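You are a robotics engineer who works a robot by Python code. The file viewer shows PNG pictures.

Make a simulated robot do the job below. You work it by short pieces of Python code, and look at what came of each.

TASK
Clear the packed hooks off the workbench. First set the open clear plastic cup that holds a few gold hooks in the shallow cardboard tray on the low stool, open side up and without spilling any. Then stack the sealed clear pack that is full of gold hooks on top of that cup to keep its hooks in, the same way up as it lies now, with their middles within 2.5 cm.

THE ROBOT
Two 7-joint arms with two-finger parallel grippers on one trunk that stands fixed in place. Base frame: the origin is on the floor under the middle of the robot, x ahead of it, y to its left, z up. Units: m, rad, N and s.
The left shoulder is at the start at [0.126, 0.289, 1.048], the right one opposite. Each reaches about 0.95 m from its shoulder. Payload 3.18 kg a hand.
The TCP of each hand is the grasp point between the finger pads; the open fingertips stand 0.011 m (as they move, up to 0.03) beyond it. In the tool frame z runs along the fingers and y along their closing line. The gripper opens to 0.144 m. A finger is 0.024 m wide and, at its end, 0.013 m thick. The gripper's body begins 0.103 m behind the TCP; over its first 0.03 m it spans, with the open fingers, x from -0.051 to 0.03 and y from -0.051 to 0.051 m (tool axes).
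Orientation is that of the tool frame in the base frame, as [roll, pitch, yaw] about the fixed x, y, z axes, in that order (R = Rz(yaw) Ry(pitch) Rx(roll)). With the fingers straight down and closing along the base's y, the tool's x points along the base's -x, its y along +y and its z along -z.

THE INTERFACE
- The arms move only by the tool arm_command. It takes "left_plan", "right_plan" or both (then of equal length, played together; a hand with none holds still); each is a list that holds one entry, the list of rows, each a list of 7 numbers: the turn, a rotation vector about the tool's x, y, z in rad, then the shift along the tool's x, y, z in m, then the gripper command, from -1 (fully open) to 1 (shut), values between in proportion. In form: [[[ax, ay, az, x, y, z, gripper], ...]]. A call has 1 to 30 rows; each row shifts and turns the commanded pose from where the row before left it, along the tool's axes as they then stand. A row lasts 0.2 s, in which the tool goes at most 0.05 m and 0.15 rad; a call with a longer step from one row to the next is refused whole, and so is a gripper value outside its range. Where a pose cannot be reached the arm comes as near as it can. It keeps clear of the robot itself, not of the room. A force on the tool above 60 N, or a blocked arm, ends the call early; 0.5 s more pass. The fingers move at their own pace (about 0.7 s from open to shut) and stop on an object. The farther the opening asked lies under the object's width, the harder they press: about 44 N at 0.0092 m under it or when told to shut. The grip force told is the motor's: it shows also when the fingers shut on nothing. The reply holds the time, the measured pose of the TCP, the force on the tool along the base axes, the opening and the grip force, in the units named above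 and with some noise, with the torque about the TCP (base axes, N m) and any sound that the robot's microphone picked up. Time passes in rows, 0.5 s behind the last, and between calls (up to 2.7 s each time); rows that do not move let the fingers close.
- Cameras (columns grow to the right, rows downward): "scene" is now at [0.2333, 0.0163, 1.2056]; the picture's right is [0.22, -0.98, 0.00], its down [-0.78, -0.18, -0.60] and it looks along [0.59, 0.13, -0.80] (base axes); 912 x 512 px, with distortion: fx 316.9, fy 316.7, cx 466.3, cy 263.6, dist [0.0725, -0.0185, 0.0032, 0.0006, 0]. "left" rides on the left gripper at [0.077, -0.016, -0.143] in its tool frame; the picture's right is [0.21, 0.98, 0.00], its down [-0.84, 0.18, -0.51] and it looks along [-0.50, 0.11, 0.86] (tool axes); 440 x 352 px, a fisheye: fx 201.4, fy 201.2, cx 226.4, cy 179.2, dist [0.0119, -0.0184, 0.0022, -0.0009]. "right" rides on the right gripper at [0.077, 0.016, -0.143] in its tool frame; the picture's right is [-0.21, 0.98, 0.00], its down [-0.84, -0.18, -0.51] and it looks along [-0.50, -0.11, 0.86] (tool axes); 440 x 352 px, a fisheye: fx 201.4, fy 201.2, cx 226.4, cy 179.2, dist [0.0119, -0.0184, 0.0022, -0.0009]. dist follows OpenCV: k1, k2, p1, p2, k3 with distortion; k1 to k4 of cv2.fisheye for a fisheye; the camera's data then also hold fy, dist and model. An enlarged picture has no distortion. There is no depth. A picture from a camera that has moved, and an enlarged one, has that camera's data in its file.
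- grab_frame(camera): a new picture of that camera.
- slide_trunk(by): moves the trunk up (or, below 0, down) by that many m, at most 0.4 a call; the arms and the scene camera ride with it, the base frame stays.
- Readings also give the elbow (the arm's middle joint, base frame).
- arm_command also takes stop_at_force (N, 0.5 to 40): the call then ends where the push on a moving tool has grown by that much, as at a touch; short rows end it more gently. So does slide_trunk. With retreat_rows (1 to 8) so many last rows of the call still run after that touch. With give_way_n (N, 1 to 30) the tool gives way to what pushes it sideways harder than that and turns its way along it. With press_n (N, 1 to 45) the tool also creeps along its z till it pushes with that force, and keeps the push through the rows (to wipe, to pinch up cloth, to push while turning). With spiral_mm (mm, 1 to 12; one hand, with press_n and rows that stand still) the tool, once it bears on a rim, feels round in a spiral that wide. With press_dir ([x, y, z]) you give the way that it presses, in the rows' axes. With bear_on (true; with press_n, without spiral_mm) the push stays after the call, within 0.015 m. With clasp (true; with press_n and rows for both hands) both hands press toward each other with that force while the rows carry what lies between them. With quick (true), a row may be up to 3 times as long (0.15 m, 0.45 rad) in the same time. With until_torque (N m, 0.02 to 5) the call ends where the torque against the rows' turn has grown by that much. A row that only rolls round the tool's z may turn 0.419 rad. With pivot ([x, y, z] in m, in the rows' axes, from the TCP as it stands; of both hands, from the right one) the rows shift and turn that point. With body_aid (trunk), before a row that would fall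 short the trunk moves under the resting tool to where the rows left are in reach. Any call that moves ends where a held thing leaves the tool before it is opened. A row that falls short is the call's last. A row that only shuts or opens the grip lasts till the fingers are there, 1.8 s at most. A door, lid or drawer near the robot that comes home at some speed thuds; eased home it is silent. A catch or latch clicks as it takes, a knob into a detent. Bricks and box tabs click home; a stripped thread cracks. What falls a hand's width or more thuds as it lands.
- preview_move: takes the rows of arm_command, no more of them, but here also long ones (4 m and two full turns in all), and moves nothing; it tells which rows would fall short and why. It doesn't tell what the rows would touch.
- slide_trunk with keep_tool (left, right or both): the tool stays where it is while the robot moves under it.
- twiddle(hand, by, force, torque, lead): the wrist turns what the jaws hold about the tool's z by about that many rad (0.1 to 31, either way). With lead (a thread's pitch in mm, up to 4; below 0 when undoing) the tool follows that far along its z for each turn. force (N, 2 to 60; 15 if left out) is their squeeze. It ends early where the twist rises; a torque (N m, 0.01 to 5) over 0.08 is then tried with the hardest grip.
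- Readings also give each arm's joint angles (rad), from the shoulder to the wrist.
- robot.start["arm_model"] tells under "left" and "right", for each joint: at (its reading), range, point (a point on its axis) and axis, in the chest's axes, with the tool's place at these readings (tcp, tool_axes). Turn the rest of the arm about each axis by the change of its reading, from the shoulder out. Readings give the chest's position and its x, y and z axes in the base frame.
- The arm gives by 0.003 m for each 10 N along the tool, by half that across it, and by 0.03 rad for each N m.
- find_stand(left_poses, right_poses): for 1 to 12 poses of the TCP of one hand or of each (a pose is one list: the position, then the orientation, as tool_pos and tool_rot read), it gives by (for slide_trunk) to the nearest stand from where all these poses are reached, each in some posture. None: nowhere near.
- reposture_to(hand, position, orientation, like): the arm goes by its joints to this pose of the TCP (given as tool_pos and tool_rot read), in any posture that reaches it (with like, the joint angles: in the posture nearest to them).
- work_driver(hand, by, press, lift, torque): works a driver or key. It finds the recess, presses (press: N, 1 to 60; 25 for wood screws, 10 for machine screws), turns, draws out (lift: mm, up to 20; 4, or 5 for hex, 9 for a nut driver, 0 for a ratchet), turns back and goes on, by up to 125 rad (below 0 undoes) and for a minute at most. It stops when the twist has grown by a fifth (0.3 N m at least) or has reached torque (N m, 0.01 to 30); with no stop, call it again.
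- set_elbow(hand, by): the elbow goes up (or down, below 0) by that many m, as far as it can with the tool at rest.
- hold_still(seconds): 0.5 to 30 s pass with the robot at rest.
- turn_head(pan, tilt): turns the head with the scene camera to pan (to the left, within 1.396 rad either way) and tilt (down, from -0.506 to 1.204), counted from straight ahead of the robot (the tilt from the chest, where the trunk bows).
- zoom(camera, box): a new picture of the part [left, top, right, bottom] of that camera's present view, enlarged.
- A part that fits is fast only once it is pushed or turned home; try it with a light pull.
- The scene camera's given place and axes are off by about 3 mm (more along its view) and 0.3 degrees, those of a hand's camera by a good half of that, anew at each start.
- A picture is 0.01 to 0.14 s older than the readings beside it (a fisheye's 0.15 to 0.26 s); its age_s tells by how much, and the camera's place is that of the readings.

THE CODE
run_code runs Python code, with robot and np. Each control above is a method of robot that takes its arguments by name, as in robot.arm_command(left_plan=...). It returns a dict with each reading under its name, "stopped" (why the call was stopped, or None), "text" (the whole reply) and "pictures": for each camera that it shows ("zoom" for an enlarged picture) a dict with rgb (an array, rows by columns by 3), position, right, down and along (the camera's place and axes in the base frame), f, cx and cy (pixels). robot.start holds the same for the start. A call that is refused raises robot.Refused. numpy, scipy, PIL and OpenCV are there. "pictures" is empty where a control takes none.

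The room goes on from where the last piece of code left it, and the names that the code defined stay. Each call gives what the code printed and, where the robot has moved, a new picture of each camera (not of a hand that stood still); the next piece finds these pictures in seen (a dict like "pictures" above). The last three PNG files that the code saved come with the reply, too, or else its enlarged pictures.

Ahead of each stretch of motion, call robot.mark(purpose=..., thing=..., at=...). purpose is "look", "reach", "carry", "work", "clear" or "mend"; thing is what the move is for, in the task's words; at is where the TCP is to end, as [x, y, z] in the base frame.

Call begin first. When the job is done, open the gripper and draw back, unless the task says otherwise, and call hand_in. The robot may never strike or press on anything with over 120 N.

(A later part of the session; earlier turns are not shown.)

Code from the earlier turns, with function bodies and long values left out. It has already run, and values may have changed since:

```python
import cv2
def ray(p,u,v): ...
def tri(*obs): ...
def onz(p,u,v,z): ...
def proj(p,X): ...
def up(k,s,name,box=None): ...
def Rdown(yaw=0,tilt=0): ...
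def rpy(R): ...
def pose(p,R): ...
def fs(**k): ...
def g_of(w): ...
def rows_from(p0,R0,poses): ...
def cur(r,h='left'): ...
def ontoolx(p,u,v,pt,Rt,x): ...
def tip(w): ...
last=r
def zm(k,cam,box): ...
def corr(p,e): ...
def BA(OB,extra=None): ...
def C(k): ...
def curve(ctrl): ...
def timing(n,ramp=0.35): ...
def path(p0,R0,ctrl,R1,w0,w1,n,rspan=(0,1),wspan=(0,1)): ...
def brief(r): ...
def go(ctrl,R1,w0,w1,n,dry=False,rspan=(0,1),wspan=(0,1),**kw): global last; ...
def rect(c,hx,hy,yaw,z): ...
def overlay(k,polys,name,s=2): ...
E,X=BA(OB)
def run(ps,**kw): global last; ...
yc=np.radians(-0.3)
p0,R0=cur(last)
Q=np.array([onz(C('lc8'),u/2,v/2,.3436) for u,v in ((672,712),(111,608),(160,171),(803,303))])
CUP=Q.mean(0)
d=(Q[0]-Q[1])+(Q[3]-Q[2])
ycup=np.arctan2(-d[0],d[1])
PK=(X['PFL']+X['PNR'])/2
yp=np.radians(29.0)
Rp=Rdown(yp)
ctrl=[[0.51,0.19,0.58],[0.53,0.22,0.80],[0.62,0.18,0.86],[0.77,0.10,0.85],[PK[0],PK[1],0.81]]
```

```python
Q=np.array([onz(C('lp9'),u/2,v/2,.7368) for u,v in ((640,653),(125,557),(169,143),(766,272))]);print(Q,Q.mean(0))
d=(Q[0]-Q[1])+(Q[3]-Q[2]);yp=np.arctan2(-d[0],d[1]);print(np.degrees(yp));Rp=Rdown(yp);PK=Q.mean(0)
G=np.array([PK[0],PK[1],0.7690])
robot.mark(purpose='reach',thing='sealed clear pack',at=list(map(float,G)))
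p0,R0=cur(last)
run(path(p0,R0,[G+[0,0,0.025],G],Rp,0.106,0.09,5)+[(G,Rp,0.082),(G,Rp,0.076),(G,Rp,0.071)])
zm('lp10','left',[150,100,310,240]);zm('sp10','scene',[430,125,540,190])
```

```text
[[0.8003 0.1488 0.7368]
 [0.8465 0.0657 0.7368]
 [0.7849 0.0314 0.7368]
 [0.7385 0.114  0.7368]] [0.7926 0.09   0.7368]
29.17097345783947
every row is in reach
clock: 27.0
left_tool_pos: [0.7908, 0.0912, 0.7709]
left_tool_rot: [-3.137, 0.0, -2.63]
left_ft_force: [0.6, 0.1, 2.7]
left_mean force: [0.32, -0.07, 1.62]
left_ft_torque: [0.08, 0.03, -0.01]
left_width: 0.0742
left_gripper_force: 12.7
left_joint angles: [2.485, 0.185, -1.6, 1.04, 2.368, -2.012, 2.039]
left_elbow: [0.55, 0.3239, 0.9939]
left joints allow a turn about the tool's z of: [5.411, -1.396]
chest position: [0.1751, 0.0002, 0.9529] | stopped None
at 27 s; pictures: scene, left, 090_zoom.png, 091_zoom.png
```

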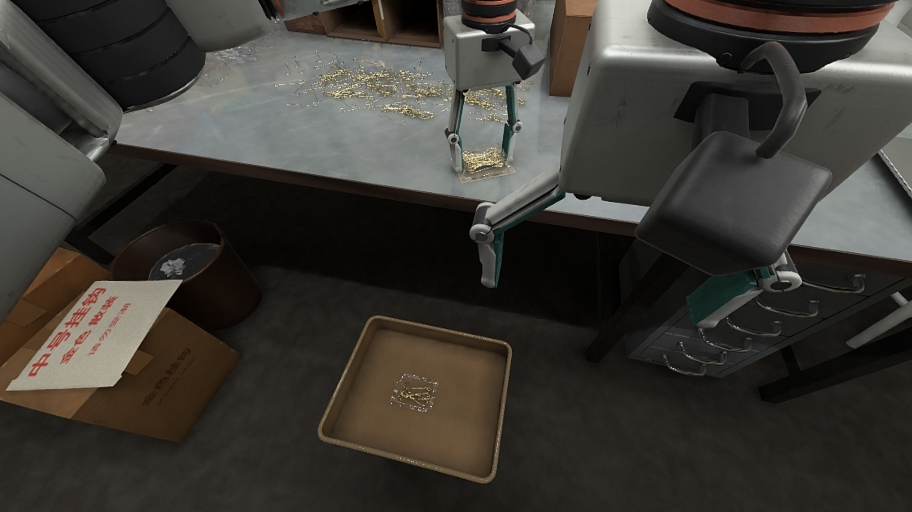

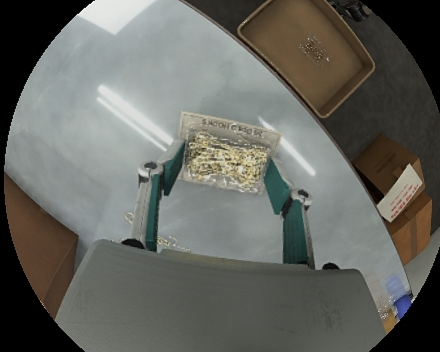

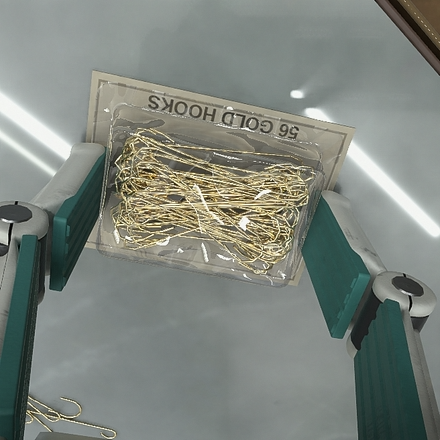

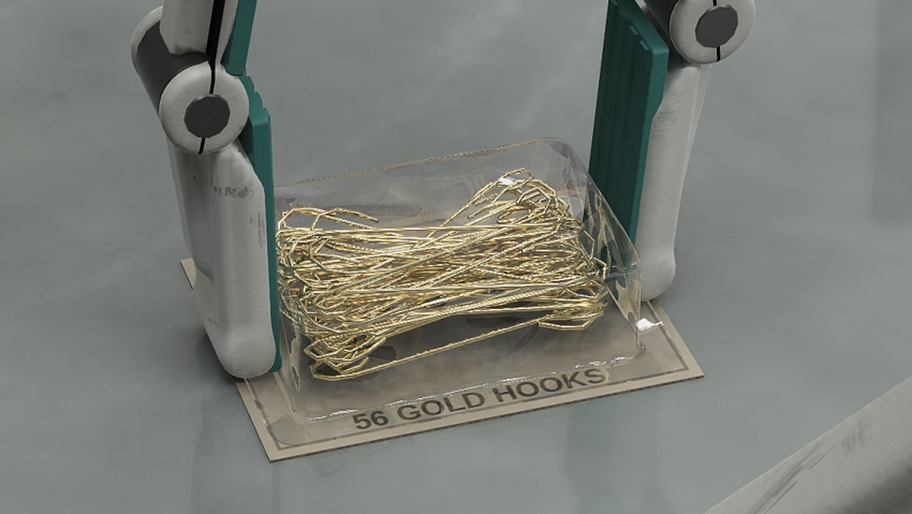

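```python
Gp,RGp=cur(last);WP=0.071
Q=np.array([onz(C('lp10'),u,v,.7368) for u,v in ((297,287),(84,247),(92,70),(356,127))]);print(Q,Q.mean(0))
offP=RGp.T@(Q.mean(0)-Gp);print(offP);QT=(Q-Gp)@RGp;print(QT)
robot.mark(purpose='carry',thing='sealed clear pack',at=[float(CUP[0]),float(CUP[1]),0.378])
p0,R0=cur(last)
run(path(p0,R0,[p0+[0,0,0.025],p0+[-0.008,0.003,0.04]],R0,WP,WP,4))
zm('lp11','left',[150,100,310,240]);zm('sp11','scene',[430,105,540,170])
pl,Rl=cur(last);overlay('lp11',[QT@Rl.T+pl],'a.png');overlay('sp11',[QT@Rl.T+pl],'b.png',1)
```

```text
[[0.8002 0.1525 0.7368]
 [0.845  0.0711 0.7368]
 [0.7842 0.033  0.7368]
 [0.7369 0.1166 0.7368]] [0.7916 0.0933 0.7368]
[-0.0017  0.0016  0.0341]
[[-0.0382  0.049   0.0339]
 [-0.0374 -0.0439  0.0343]
 [ 0.0343 -0.0473  0.0343]
 [ 0.0346  0.0487  0.0339]]
every row is in reach
clock: 28.3
left_tool_pos: [0.7828, 0.0942, 0.8079]
left_tool_rot: [-3.135, 0.0, -2.63]
left_ft_force: [-0.4, 0.7, -1.2]
left_ft_torque: [0.0, -0.02, 0.01]
left_width: 0.0742
left_gripper_force: 12.1
left_joint angles: [2.548, 0.199, -1.6, 1.063, 2.449, -2.068, 2.082]
left_elbow: [0.5471, 0.3285, 1.016]
left joints allow a turn about the tool's z of: [5.585, -1.222]
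chest position: [0.1754, 0.0002, 0.9527] | stopped None
at 28 s; pictures: scene, left, a.png, b.png
```

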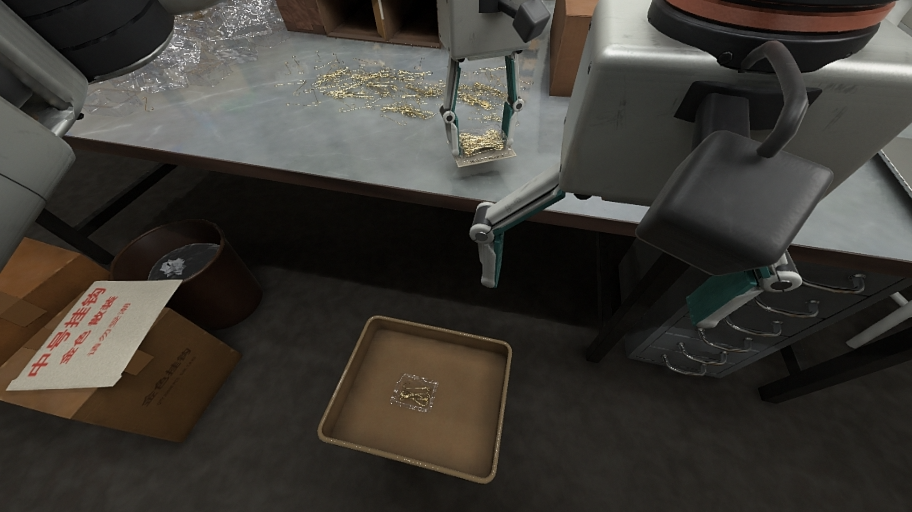

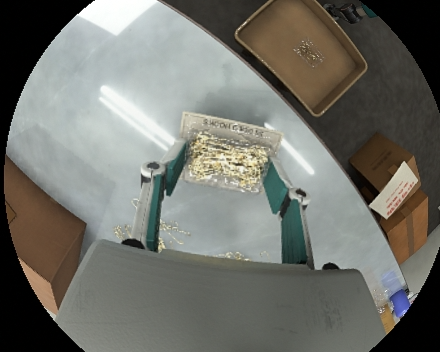

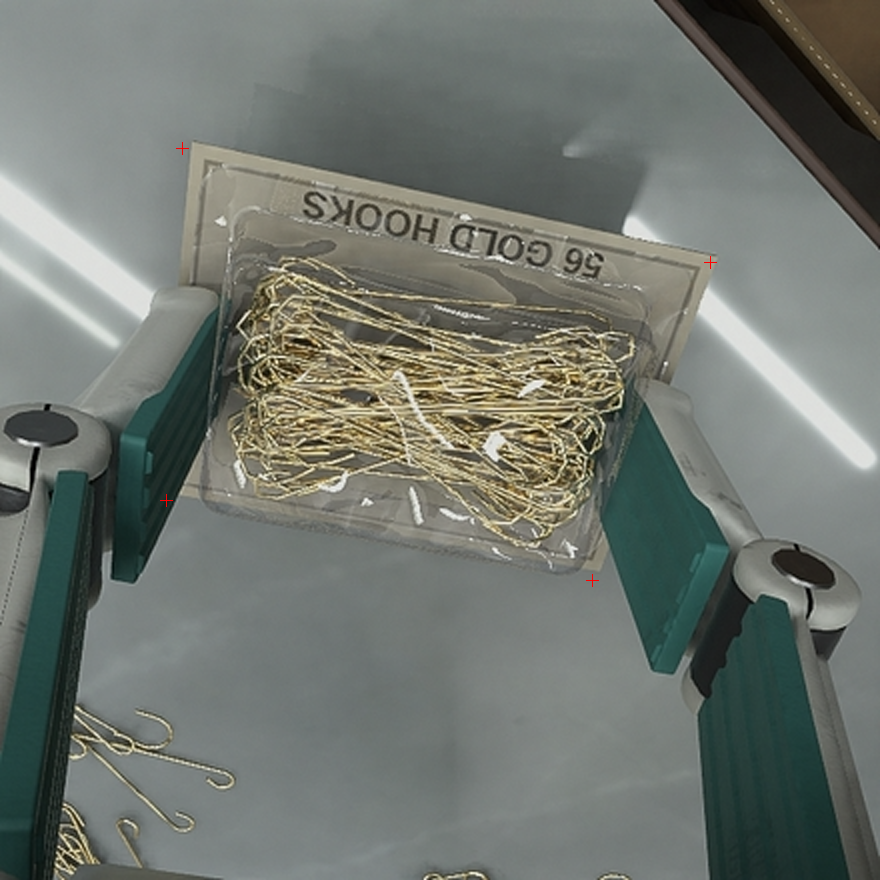

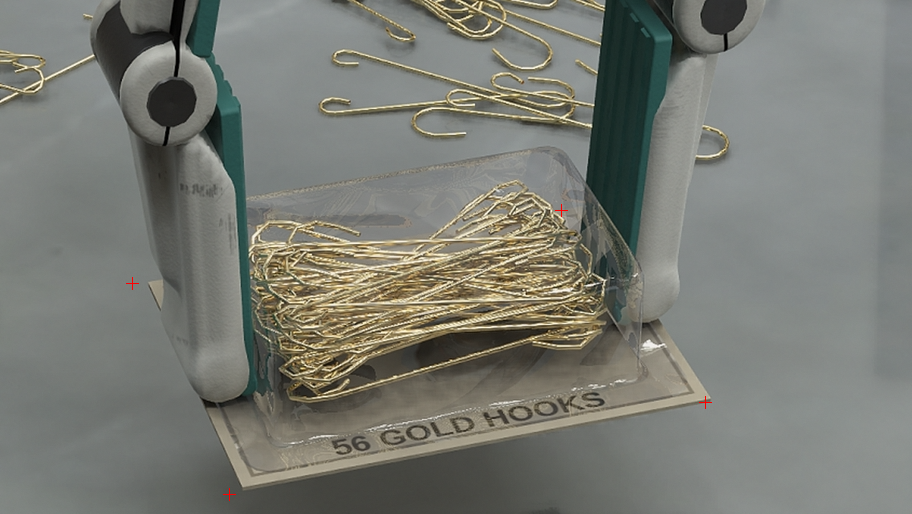

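```python
T=np.array([0.506,0.1705,0.40]);Rt=Rdown(ycup)
robot.mark(purpose='carry',thing='sealed clear pack',at=[0.506,0.1705,0.378])
go([[0.70,0.14,0.83],[0.58,0.20,0.83],[0.52,0.21,0.74],[0.506,0.172,0.52],T],Rt,WP,WP,24,rspan=(0.0,0.7))
zm('lp12','left',[150,85,310,225]);zm('sp12','scene',[360,360,480,430])
pl,Rl=cur(last);print((QT@Rl.T+pl).mean(0))
overlay('lp12',[rect(CUP,.0335,.0458,ycup,.3436)],'a.png');overlay('sp12',[QT@Rl.T+pl,rect(CUP,.0335,.0458,ycup,.3436)],'b.png',1)
```

```text
max step 0.03666086728594069 0.04094975611503007
every row is in reach
clock: 33.6
left_tool_pos: [0.506, 0.1705, 0.4018]
left_tool_rot: [3.139, -0.011, 3.14]
left_ft_force: [0.6, 0.9, -1.1]
left_ft_torque: [0.03, 0.02, 0.0]
left_width: 0.0742
left_gripper_force: 12.1
left_joint angles: [1.728, 0.646, -1.719, 1.951, 1.381, -1.566, 1.894]
left_elbow: [0.4403, 0.4837, 0.7581]
left joints allow a turn about the tool's z of: [5.061, -1.047]
chest position: [0.1753, 0.0002, 0.9529] | stopped None
[0.5073 0.1722 0.3677]
at 34 s; pictures: scene, left, a.png, b.png
```

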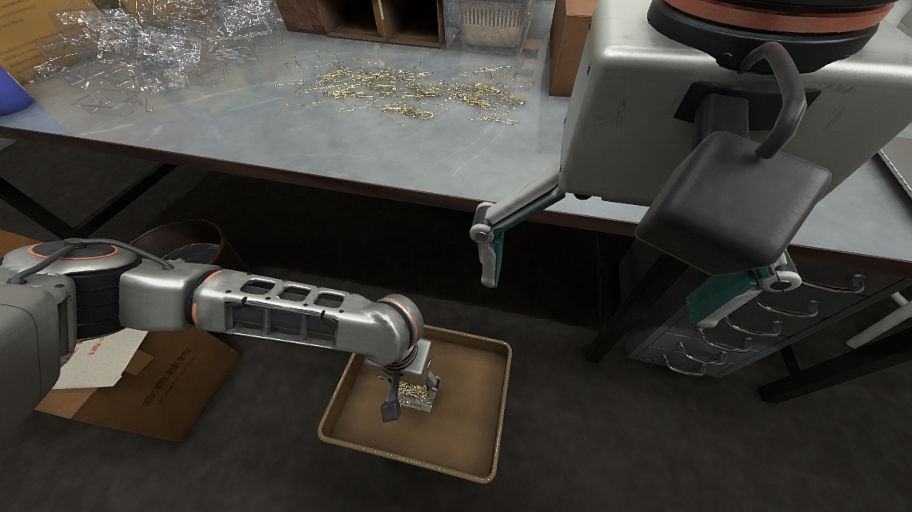

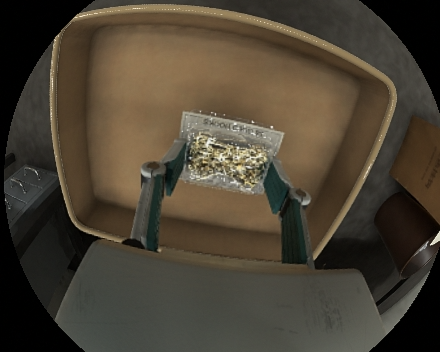

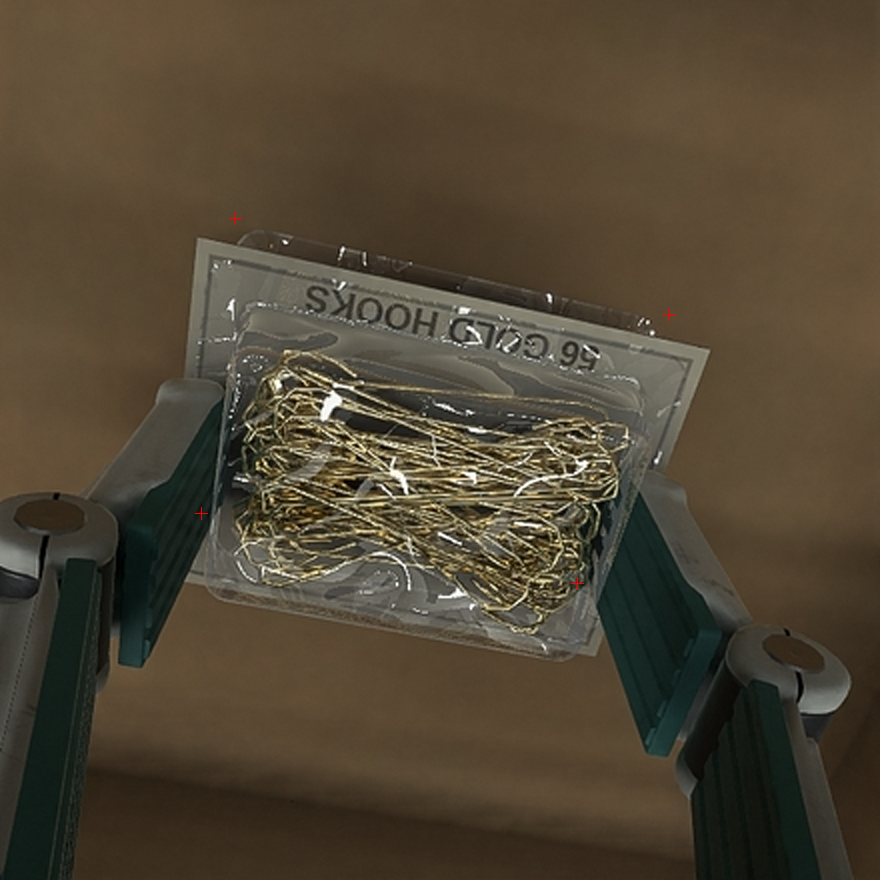

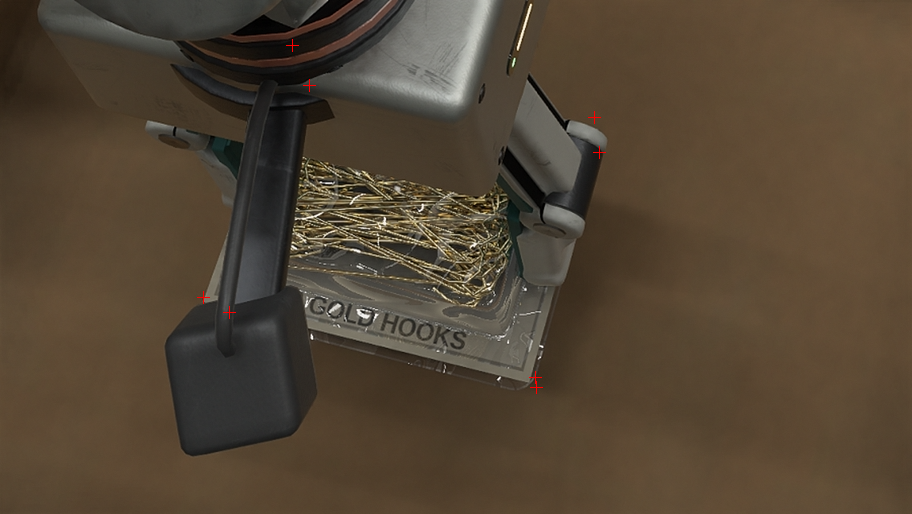

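```python
robot.mark(purpose='carry',thing='sealed clear pack',at=[0.5065,0.1705,0.378])
p0,R0=cur(last)
dz=np.cumsum([0.005]*3+[0.003]+[0.0013]*8)
run([(p0+[0.0005,0,-d],Rt,WP) for d in dz],stop_at_force=1.5)
zm('lp13','left',[150,85,310,225]);zm('sp13','scene',[360,360,480,430])
```

```text
every row is in reach
clock: 36.5
left_tool_pos: [0.5057, 0.1714, 0.3768]
left_tool_rot: [-3.138, 0.003, -3.141]
left_ft_force: [0.8, -0.6, 0.4]
left_ft_torque: [-0.04, 0.0, 0.0]
left_width: 0.0742
left_gripper_force: 11.6
left_joint angles: [1.676, 0.634, -1.721, 1.897, 1.302, -1.513, 1.859]
left_elbow: [0.4328, 0.482, 0.7473]
left joints allow a turn about the tool's z of: [5.061, -1.222]
chest position: [0.1753, 0.0002, 0.9529]
stopped in row 12 (left hand): the force on the tool changed by as much as was asked; the commanded pose now lies on the row's line, as far along as the tool got | stopped stopped in row 12 (left hand): the force on the tool changed by as much as was asked; the commanded pose now lies on the row's line, as far along as the tool got
at 37 s; pictures: scene, left, 105_zoom.png, 106_zoom.png
```

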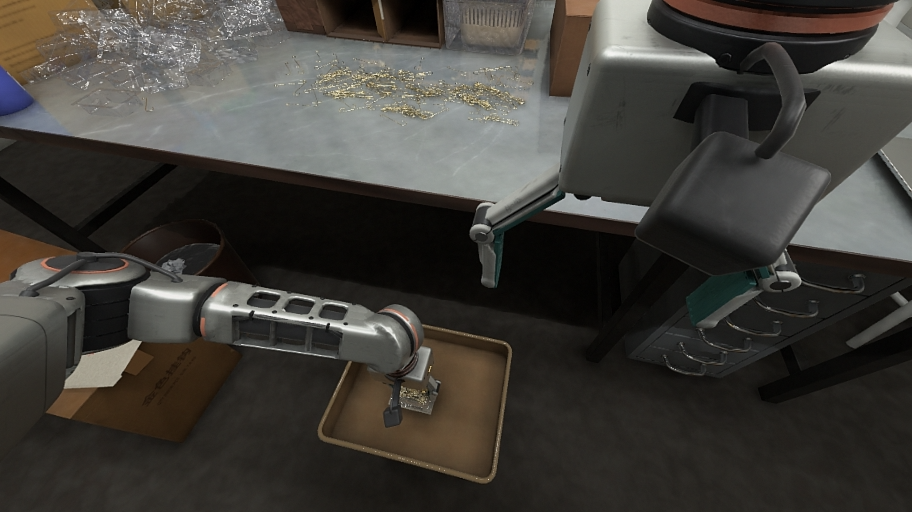

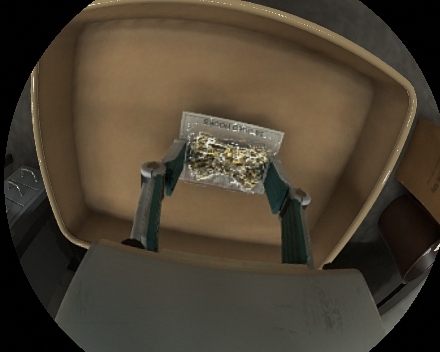

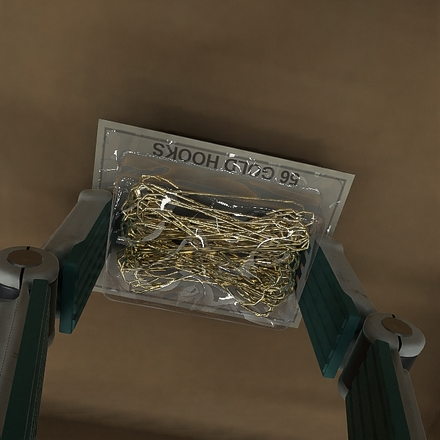

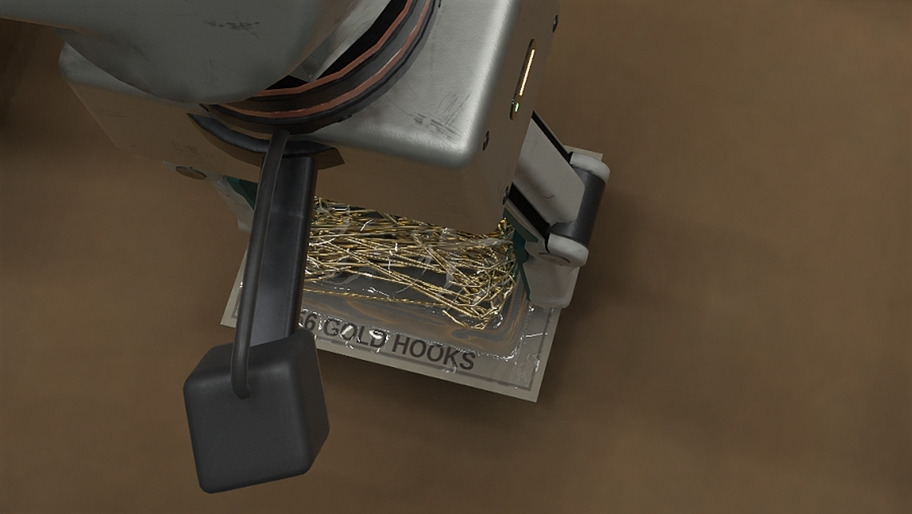

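```python
robot.mark(purpose='clear',thing='sealed clear pack',at=[0.49,0.30,0.54])
p0,R0=cur(last)
run([(p0,R0,0.082),(p0,R0,0.10)]+path(p0,R0,[p0+[0,0,0.08],[0.503,0.19,0.52],[0.49,0.30,0.54]],R0,0.10,0.144,9,wspan=(0,0.6)))
zm('sp14','scene',[365,362,465,420]);zm('st14','scene',[300,305,530,490])
overlay('sp14',[rect(CUP,.0335,.0458,ycup,.3436)],'a.png',1)
overlay('st14',[[X['T%d'%i] for i in (1,2,3,4)]],'b.png',1)
p=robot.grab_frame(camera='left')['pictures']['left']
r_=CUP-p['position'];c=np.array([r_@p['right'],r_@p['down'],r_@p['along']])
K=np.array([[p['f'],0,p['cx']],[0,p['fy'],p['cy']],[0,0,1]])
u,v=cv2.fisheye.projectPoints(c.reshape(1,1,3),np.zeros(3),np.zeros(3),K,np.array(p['dist']))[0].ravel()
zm('lp14','left',[u-38,v-36,u+38,v+36]);overlay('lp14',[rect(CUP,.0335,.0458,ycup,.3436)],'c.png')
```

```text
every row is in reach
clock: 39.9
left_tool_pos: [0.4893, 0.299, 0.5413]
left_tool_rot: [-3.14, 0.005, 3.141]
left_ft_force: [0.8, 0.4, -0.5]
left_ft_torque: [-0.03, 0.0, 0.01]
left_width: 0.1414
left_gripper_force: 0.1
left_joint angles: [1.909, 1.126, -1.607, 2.335, 1.646, -1.672, 1.754]
left_elbow: [0.3611, 0.6036, 0.8591]
left joints allow a turn about the tool's z of: [4.712, -1.222]
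chest position: [0.1753, 0.0002, 0.9529] | stopped None
at 40 s; pictures: scene, left, a.png, b.png, c.png
```

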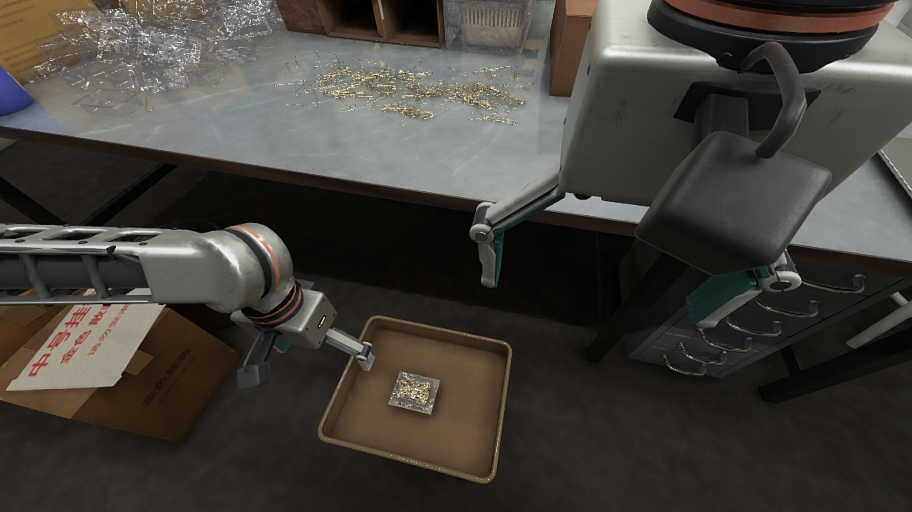

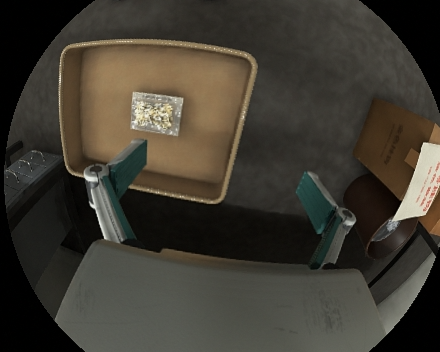

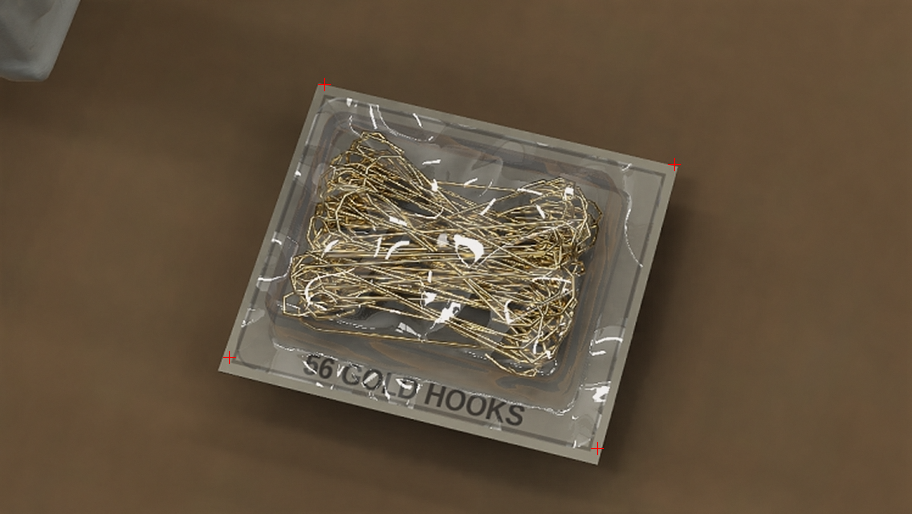

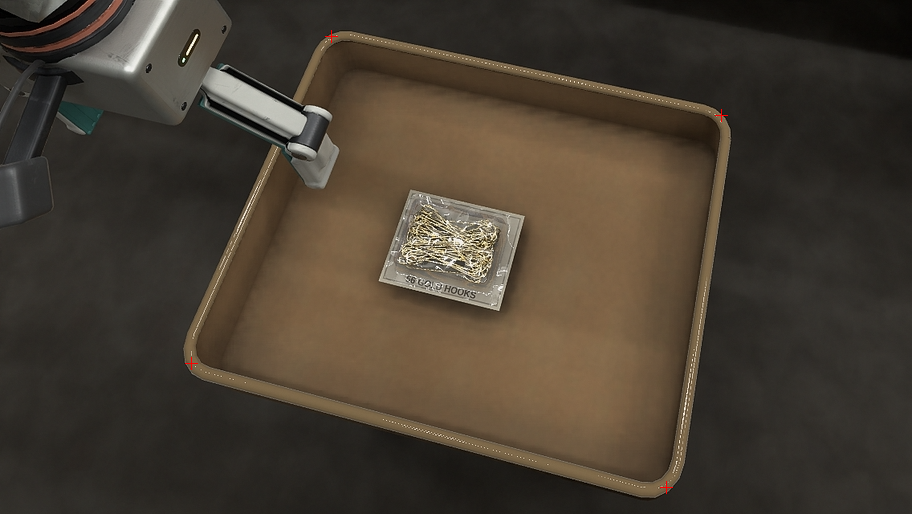

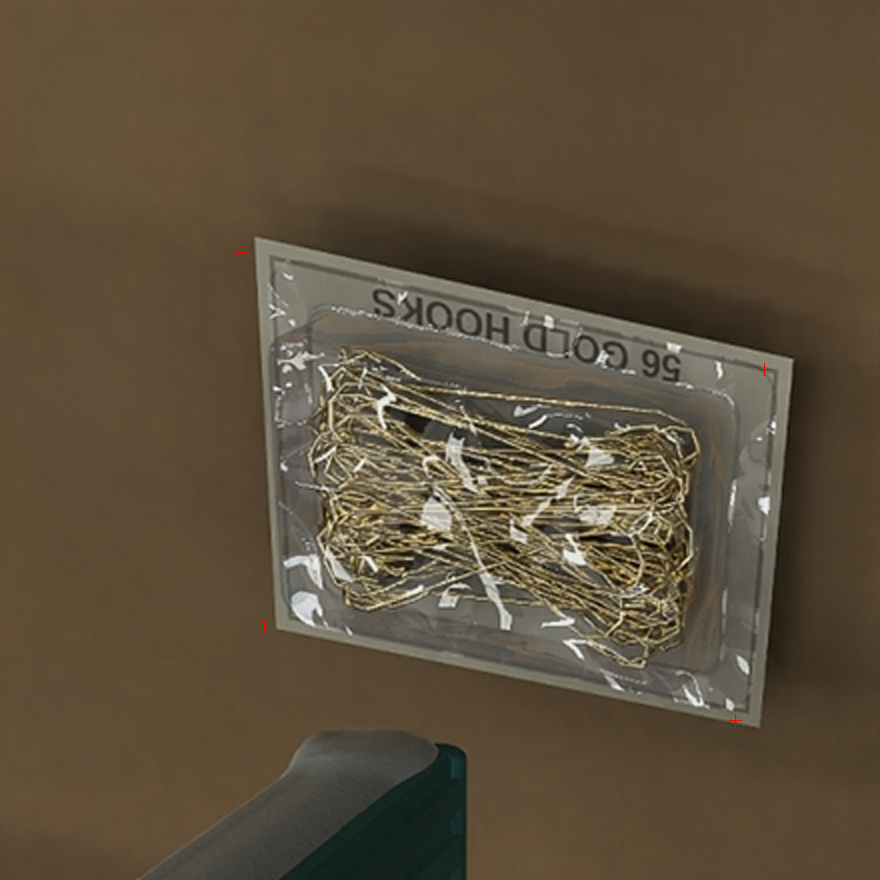

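```python
s=[(321,83),(679,166),(598,464),(218,370)];l=[(759,727),(276,628),(254,237),(794,358)]
Q=np.array([tri((C('sp14'),*a),(C('lp14'),b[0]/2,b[1]/2))[0] for a,b in zip(s,l)]);print(Q,Q.mean(0)-CUP)
print(np.mean([onz(C('sp14'),*a,.3445) for a in s],0)-CUP)
```

```text
[[0.5431 0.2208 0.3361]
 [0.5421 0.1256 0.3381]
 [0.4711 0.1258 0.3383]
 [0.4716 0.2214 0.3364]] [ 0.0001  0.0016 -0.0064]
[-0.0018 -0.0001  0.0009]
at 40 s; pictures: none, as the robot has not moved
```

Request:
hand_in()

```text
Handed in.
```

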